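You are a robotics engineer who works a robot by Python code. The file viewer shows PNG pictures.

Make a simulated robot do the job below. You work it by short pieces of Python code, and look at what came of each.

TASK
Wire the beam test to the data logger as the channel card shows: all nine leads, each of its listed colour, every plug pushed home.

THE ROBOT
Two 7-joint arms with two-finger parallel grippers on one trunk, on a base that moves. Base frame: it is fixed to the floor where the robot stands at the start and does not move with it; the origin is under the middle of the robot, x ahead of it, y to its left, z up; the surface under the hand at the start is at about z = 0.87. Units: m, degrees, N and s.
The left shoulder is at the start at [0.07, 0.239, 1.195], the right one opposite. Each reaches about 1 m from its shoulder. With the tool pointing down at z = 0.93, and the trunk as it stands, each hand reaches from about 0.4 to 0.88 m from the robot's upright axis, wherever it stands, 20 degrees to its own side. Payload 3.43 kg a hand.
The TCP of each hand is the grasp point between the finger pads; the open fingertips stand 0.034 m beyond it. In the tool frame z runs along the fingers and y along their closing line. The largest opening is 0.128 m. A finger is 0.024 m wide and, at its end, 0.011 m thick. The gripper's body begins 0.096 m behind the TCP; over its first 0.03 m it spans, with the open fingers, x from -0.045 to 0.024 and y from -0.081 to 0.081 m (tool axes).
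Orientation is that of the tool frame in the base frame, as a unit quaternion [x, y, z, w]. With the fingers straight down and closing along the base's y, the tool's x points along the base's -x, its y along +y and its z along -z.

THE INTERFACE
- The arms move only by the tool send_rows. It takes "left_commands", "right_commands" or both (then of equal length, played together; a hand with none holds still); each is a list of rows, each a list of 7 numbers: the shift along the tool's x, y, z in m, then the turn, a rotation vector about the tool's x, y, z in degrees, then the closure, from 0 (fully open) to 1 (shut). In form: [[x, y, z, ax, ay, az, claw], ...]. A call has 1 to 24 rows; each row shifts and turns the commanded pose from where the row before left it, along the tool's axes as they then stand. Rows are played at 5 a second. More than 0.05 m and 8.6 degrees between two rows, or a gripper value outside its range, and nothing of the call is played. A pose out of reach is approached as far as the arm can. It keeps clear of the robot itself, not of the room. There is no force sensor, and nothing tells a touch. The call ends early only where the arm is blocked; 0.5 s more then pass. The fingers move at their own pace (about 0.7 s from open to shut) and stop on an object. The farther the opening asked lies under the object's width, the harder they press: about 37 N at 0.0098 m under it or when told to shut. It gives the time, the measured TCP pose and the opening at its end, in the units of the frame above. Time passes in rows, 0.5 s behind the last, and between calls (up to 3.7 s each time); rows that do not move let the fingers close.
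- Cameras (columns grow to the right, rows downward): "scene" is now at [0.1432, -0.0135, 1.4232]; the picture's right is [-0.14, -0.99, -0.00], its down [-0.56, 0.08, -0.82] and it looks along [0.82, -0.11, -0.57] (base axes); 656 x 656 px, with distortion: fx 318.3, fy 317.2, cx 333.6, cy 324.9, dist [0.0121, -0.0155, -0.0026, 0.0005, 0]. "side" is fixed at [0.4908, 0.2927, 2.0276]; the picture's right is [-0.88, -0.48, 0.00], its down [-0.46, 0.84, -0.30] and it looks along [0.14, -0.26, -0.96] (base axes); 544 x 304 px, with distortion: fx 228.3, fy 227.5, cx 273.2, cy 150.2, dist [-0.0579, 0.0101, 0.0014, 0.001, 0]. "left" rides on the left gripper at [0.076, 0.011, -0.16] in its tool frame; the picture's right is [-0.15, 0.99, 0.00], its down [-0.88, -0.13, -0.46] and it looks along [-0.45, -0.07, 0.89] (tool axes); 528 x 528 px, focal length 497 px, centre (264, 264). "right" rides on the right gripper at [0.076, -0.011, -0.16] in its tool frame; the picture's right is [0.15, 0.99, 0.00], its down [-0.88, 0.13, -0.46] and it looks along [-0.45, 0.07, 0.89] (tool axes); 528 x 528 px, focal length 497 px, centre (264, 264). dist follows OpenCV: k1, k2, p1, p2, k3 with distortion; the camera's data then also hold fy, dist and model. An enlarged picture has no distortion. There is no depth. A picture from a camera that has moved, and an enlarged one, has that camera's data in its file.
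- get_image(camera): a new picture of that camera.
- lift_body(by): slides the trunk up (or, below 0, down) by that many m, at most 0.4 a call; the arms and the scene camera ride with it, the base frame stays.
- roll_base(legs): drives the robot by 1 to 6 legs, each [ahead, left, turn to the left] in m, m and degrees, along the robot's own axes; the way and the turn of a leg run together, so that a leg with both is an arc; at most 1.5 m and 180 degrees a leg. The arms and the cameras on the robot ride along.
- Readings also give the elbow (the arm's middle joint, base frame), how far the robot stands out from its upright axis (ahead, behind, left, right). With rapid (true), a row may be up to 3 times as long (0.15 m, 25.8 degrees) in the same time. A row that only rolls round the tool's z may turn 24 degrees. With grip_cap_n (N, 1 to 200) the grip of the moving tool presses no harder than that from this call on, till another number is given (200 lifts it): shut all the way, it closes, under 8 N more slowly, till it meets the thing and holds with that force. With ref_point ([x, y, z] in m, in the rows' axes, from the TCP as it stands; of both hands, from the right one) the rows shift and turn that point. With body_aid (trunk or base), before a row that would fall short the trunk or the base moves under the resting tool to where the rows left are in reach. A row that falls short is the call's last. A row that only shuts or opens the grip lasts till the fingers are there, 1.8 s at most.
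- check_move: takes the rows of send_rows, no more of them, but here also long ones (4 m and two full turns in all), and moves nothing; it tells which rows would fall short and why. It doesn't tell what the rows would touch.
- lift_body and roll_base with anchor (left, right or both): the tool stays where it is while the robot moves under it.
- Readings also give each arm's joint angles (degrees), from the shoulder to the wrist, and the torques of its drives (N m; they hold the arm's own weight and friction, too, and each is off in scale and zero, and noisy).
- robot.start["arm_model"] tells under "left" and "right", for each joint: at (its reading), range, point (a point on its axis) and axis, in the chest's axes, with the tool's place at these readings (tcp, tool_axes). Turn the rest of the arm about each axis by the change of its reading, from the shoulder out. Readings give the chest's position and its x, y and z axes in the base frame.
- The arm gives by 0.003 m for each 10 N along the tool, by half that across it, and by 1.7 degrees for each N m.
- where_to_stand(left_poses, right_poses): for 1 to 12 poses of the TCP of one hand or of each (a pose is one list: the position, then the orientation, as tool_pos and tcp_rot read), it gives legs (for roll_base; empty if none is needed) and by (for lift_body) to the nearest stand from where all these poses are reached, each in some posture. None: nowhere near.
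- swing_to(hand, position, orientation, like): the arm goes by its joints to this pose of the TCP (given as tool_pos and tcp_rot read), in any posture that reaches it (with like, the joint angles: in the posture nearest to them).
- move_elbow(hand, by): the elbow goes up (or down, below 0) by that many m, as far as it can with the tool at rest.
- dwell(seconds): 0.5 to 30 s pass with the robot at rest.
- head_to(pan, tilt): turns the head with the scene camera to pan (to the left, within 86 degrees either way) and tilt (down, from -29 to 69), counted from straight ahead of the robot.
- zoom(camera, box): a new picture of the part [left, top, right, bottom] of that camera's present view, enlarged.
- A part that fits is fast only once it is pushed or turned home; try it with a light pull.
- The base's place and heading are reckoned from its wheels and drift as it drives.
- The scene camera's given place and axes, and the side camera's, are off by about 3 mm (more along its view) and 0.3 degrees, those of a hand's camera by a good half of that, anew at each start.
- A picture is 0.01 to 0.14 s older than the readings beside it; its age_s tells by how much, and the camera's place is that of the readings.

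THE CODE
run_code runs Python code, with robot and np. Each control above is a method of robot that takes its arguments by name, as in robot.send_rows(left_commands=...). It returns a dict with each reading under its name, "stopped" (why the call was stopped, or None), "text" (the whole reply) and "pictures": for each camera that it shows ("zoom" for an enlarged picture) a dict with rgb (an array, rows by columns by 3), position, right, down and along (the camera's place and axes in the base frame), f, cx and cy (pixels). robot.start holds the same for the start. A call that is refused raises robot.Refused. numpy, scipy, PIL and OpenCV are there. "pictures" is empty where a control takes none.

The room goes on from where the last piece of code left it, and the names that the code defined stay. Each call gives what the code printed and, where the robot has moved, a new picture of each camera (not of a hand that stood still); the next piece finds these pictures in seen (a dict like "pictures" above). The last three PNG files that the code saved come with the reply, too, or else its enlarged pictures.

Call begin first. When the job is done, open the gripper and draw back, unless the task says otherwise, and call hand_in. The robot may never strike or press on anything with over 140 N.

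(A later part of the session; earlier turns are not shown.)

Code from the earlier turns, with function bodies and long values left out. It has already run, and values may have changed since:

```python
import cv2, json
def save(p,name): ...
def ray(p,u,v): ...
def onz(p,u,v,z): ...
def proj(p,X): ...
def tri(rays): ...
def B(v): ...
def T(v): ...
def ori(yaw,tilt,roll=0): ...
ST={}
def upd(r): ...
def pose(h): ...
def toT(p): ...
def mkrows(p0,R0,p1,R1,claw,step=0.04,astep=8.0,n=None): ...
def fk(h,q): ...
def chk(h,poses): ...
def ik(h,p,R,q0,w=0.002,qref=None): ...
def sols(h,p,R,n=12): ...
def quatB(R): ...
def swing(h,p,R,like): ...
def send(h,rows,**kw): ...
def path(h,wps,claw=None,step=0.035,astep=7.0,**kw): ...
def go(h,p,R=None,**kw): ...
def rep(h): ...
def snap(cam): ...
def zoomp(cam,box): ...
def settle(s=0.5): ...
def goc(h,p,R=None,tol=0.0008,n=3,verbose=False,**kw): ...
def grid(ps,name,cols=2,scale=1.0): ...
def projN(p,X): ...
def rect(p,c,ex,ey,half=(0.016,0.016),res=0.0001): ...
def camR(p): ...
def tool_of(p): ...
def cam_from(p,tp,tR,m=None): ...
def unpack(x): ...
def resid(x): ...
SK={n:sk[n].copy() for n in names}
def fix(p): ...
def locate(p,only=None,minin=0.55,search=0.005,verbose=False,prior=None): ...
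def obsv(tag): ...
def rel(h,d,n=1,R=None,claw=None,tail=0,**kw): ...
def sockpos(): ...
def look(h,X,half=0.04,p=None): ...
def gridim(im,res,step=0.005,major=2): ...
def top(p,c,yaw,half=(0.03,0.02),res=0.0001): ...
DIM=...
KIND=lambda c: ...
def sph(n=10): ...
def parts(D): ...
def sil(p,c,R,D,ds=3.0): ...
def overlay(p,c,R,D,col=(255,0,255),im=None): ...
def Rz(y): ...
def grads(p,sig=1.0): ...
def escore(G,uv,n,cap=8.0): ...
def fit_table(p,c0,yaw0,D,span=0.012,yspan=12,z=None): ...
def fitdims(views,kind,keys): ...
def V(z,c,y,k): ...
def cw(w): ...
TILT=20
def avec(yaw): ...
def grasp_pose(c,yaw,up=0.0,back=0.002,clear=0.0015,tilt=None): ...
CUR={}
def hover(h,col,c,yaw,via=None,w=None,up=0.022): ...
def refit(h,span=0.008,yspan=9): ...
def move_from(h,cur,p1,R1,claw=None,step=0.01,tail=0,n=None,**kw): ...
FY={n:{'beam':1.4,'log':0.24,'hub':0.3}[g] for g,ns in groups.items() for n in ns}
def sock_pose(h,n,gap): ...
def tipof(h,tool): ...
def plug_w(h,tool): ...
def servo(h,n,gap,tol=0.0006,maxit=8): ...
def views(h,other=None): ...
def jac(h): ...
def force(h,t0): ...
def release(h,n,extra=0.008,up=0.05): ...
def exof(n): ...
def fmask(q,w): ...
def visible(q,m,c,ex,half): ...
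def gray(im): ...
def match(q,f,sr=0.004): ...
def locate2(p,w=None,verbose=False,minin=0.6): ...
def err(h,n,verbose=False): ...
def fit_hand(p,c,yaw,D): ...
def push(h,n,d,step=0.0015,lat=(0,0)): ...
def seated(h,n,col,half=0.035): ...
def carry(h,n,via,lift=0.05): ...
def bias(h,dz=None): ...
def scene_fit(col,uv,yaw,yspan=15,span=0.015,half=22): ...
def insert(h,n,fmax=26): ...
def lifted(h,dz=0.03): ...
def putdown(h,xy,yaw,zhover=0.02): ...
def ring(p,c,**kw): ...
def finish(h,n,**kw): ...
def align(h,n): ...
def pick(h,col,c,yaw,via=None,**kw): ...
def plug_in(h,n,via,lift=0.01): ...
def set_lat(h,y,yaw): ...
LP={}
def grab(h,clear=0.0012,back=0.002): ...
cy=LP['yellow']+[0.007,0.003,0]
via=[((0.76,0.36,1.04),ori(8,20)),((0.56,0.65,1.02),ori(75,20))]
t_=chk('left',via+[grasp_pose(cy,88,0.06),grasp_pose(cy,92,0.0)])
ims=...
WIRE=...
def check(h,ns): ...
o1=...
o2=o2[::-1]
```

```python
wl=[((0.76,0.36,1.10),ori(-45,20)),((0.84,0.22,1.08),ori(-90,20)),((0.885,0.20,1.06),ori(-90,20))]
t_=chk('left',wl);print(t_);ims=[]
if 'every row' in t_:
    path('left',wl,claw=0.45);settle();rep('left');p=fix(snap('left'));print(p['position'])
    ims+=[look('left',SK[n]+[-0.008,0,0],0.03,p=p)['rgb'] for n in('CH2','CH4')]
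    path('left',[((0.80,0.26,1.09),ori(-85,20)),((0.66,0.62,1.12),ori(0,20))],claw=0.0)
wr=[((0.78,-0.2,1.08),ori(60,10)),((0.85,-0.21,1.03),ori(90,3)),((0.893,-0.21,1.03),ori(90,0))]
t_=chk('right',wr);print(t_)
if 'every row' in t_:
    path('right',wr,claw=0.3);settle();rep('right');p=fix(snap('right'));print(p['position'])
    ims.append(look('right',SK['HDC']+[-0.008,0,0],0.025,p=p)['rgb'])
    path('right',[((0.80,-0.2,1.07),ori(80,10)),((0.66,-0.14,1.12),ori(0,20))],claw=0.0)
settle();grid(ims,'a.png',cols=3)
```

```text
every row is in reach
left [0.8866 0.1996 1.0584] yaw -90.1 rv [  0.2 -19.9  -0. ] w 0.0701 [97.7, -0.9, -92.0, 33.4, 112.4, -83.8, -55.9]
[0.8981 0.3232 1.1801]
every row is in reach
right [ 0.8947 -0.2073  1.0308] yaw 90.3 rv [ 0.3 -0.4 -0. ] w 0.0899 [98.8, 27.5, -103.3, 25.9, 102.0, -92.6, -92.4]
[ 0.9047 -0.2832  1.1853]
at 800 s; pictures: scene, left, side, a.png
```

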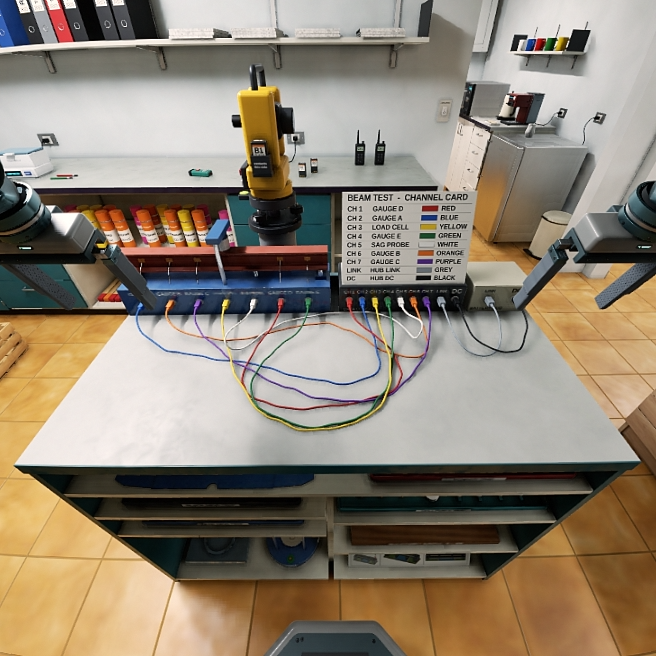

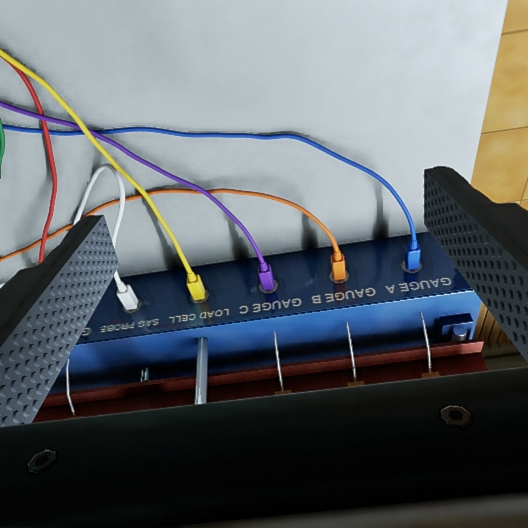

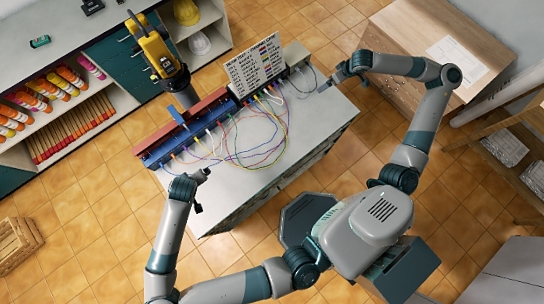

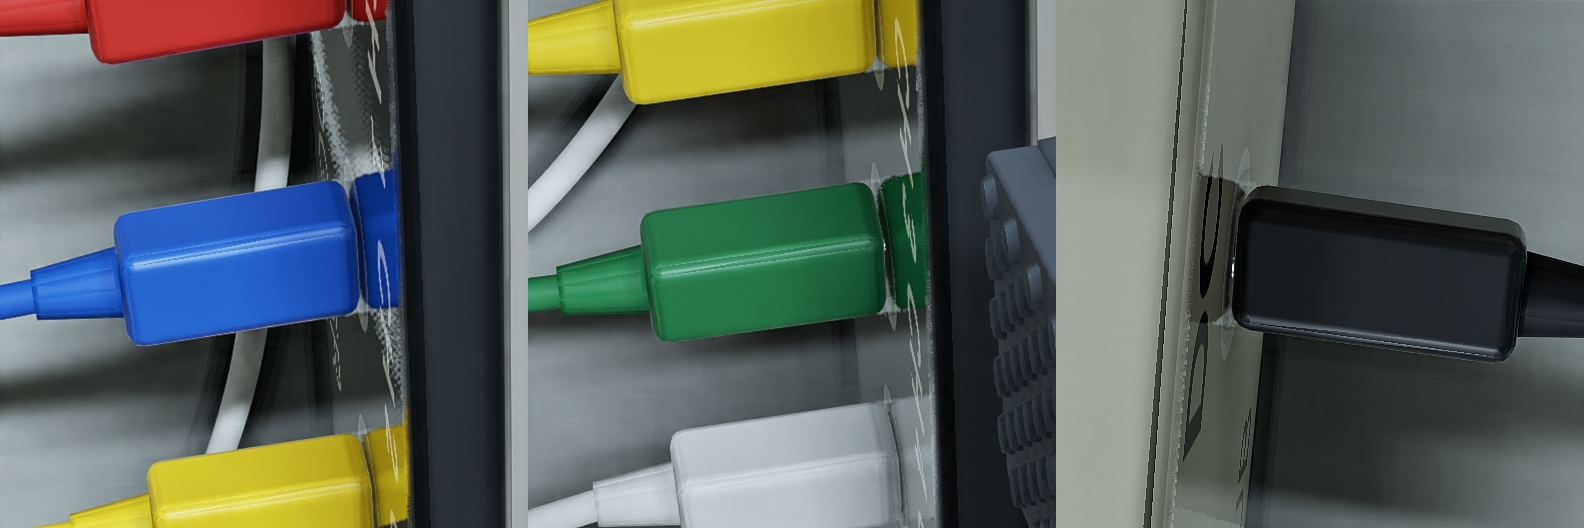

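```python
def repress(h,n,via):
    col=WIRE[n];D=DIM[KIND(col)];R0=ori(0,TILT)
    ch=np.array([0,-0.0003,0.034])+R0.T@np.array([0.004,0,0.0008])
    CUR[h]=dict(col=col,D=D,hand=(ch,R0.T));C=CUR[h]
    p,R=sock_pose(h,n,-D['PL']+0.0004);w=D['W']+0.009
    path(h,list(via)+[(p+[-0.015,0,0.05],R),(p+[-0.004,0,0.018],R)],claw=cw(w),step=0.025);settle()
    for tgt in(np.array([D['PL']-0.004,0,0.016]),np.array([D['PL']-0.0004,0,0.0])):
        for it in range(5):
            e,q=err(h,n);d=tgt-e;print('  e',(e*1000).round(1))
            if abs(d[1])<0.0007 and abs(d[0])<0.0015 and abs(d[2])<0.0015: break
            rel(h,Rz(FY[n])@d,max(1,int(np.linalg.norm(d)/0.004)+1),R=q['tool'][1],tail=1)
    C['T0']=np.array(ST[h+'_joint torques'])
    send(h,[[0,0,0,0,0,0,1.0]]);settle();e0,q=err(h,n);C['cmd']=e0[0];print('closed',ST[h+'_gripper_width'],(e0*1000).round(2),force(h,C['T0']).round(0));ims=views(h)
    e=push(h,n,0.004)
    for i in range(5):
        if C['F'][0]>20: break
        e=push(h,n,0.002)
    ims+=views(h)
    e=push(h,n,e[0]-C['cmd']+0.002,step=0.003);print('advance %.2f mm'%((e[0]-e0[0])*1000))
    release(h,n);ims.append(seated(h,n,col));return ims
ims=repress('right','CH4',[((0.80,0.08,1.05),ori(0,20))])
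grid(ims,'a.png',cols=3,scale=0.8)
```

```text
e [12.4 -0.4 17.9]
  e [ 9.2 -0.5 16.7]
  e [ 9.2 -0.5 16.6]
  e [13.2  0.1 -0.9]
closed 0.0106 [12.91  0.56 -0.52] [ 1. -0. -0.]
  push 4.0 -> e [13.   0.5 -0.6] F [ 7. -1. -0.] rms 0.05 
  push 2.0 -> e [13.1  0.5 -0.5] F [10.  0. -1.] rms 0.05 
  push 2.0 -> e [13.2  0.5 -0.6] F [15.  0. -1.] rms 0.04 
  push 2.0 -> e [13.2  0.5 -0.7] F [20. -0. -1.] rms 0.06 
  push 2.0 -> e [13.2  0.5 -0.7] F [24.  0.  0.] rms 0.05 
  push -9.7 -> e [13.2  0.4 -0.5] F [ 4. -2. -0.] rms 0.05 
advance 0.27 mm
at 816 s; pictures: scene, right, side, a.png
```

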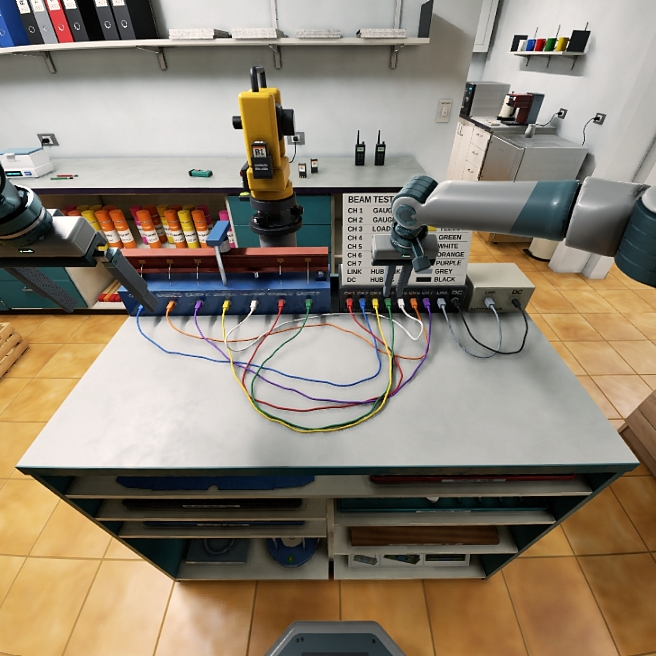

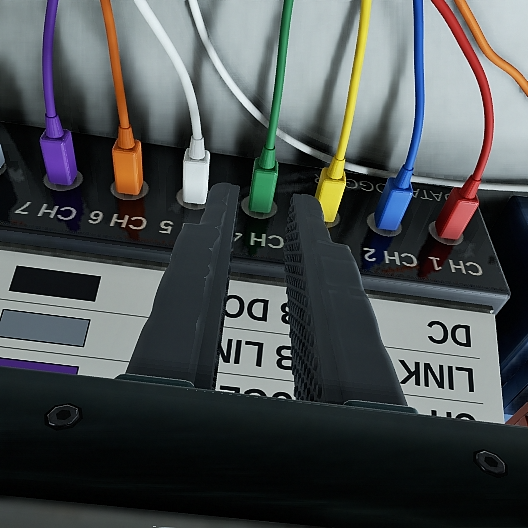

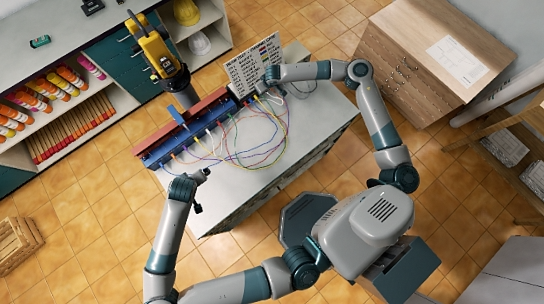

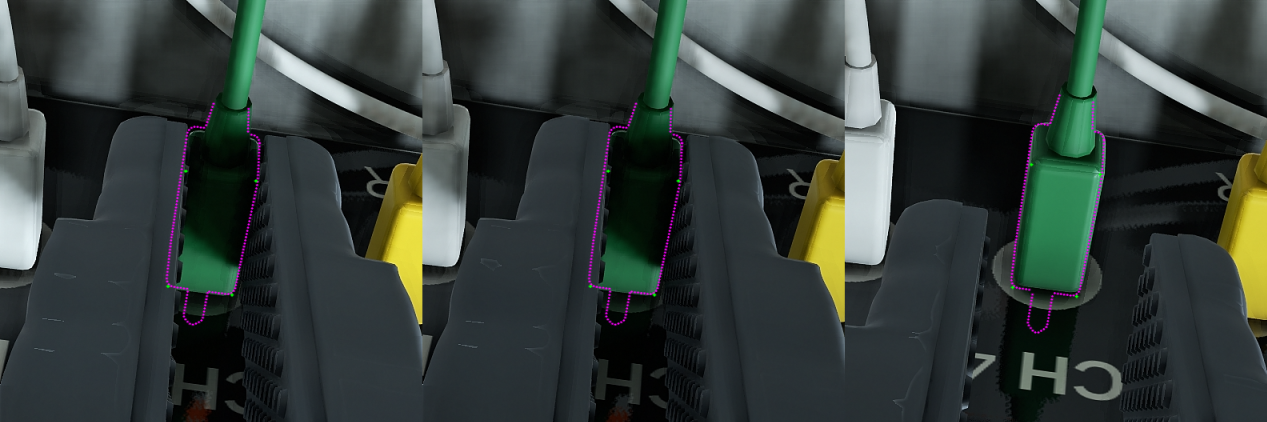

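```python
ims=repress('right','HDC',[((0.82,0.05,1.05),ori(0,20)),((0.82,-0.22,1.04),ori(0,20))])
grid(ims,'a.png',cols=3,scale=0.8)
path('right',[((0.78,-0.24,1.07),ori(0,20))])
path('right',[((0.60,-0.22,1.16),ori(0,20))],claw=0.0)
path('left',[((0.60,0.72,1.16),ori(0,20))],claw=0.0)
settle(3);rep('left');rep('right')
save(zoomp('scene',[110,190,340,420]),'b.png');save(zoomp('scene',[325,180,545,400]),'c.png')
```

```text
e [ 6.5  0.1 15.3]
  e [ 6.6  0.1 15.3]
  e [ 8.4  1.6 -0.2]
  e [ 8.3 -0.6 -0.1]
closed 0.0104 [ 8.44 -0.22 -0.17] [ 1. -1. -0.]
  push 4.0 -> e [ 8.5 -0.2 -0. ] F [ 8. -3.  2.] rms 0.08 
  push 2.0 -> e [ 8.5 -0.3 -0.1] F [12. -4.  1.] rms 0.10 
  push 2.0 -> e [ 8.9 -0.1 -0.4] F [16. -3.  1.] rms 0.10 
  push 2.0 -> e [ 8.9 -0.  -0.4] F [21. -3.  1.] rms 0.08 
  push -7.5 -> e [ 8.9 -0.1 -0.2] F [ 8. -2. -0.] rms 0.08 
advance 0.46 mm
left [0.6003 0.7207 1.1587] yaw -0.2 rv [ -0.2 -19.8   0. ] w 0.1276 [130.3, 78.6, -104.6, 115.9, 95.8, -93.2, 36.7]
right [ 0.6008 -0.2196  1.1623] yaw -0.5 rv [  0.1 -19.9  -0. ] w 0.1277 [125.6, 77.7, -98.4, 117.4, 95.8, -94.8, 40.4]
at 840 s; pictures: scene, right, left, side, a.png, b.png, c.png
```

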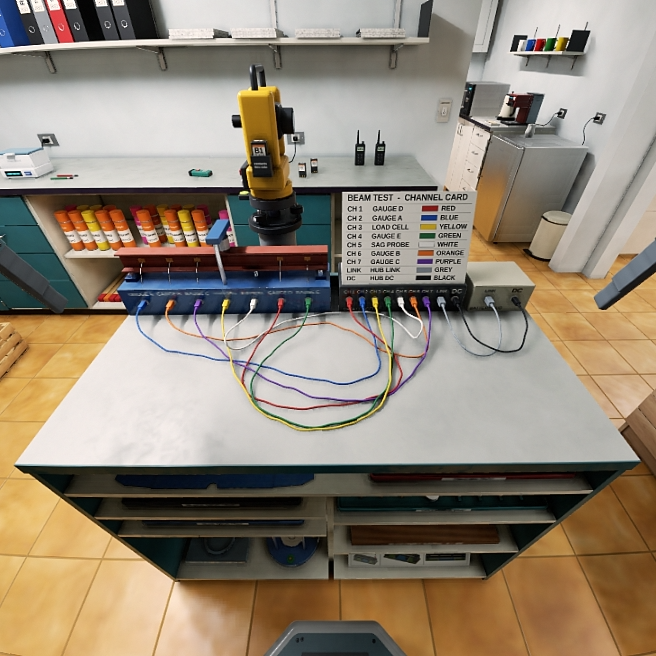

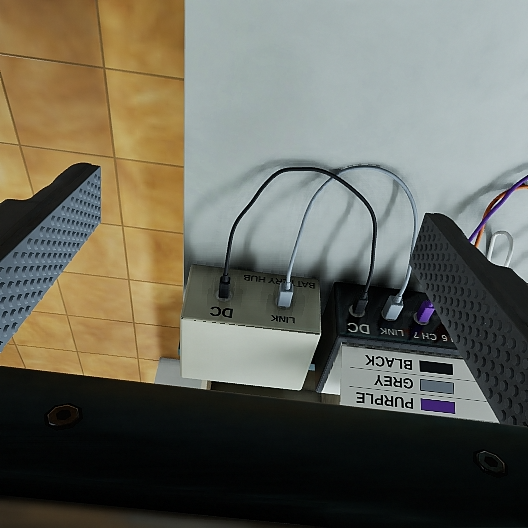

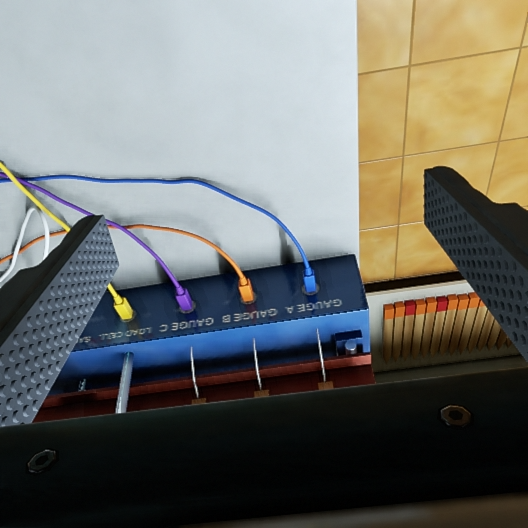

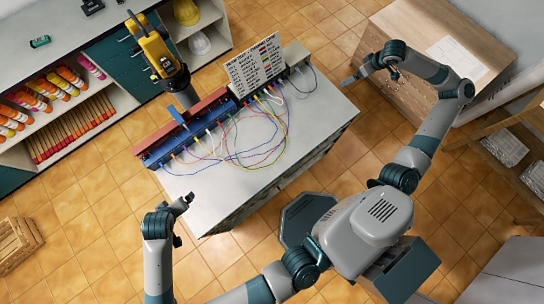

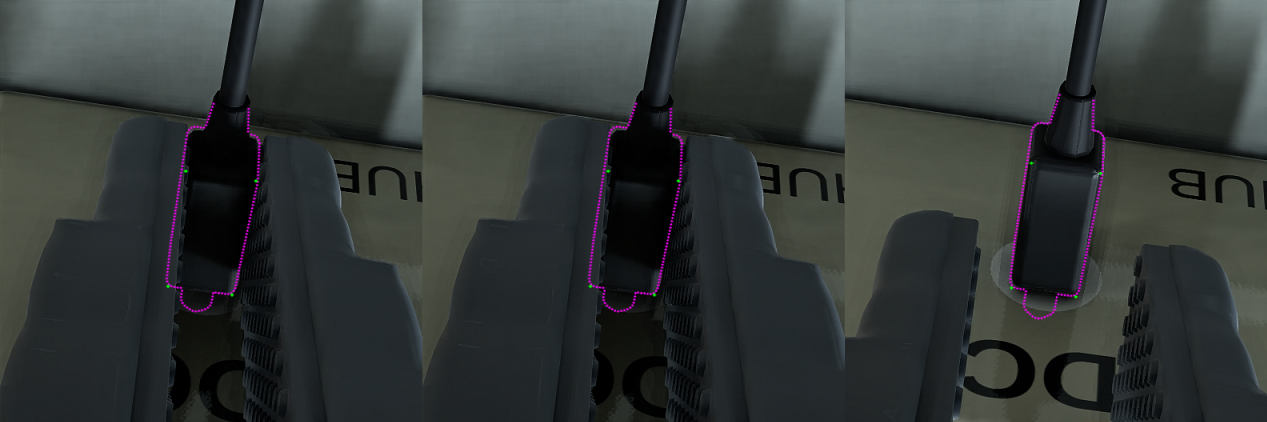

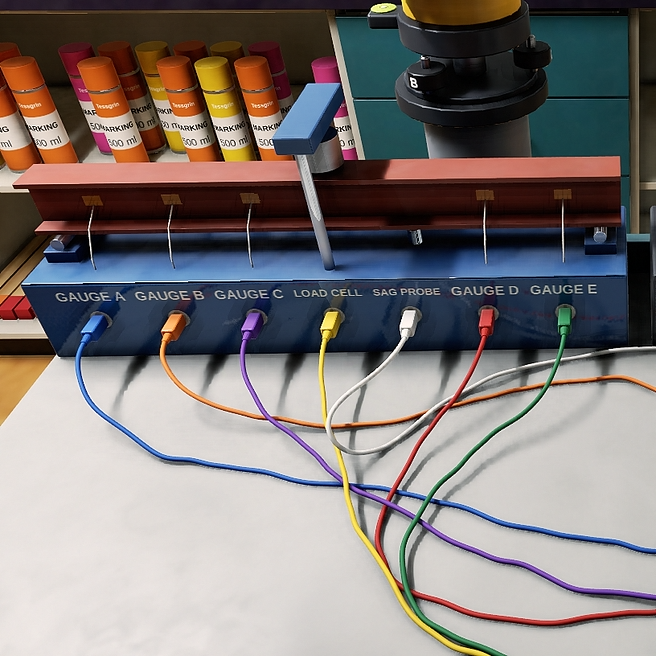

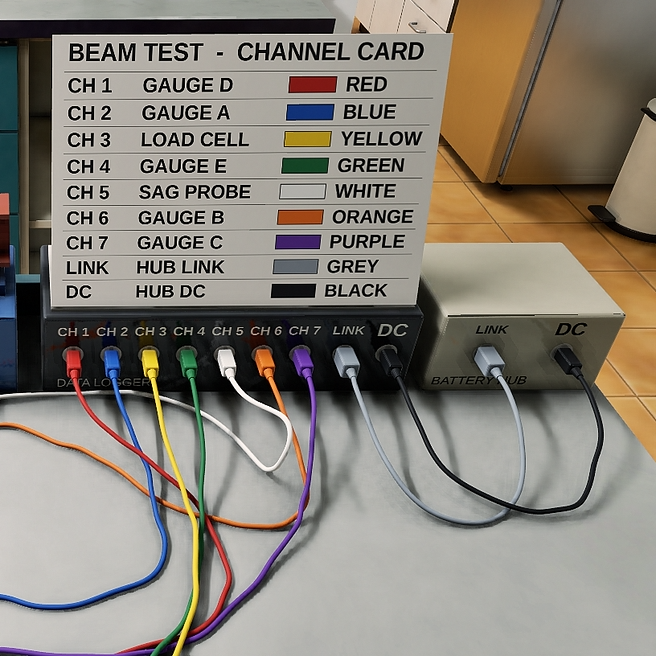

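Request:
hand_in()

```text
Handed in.
```

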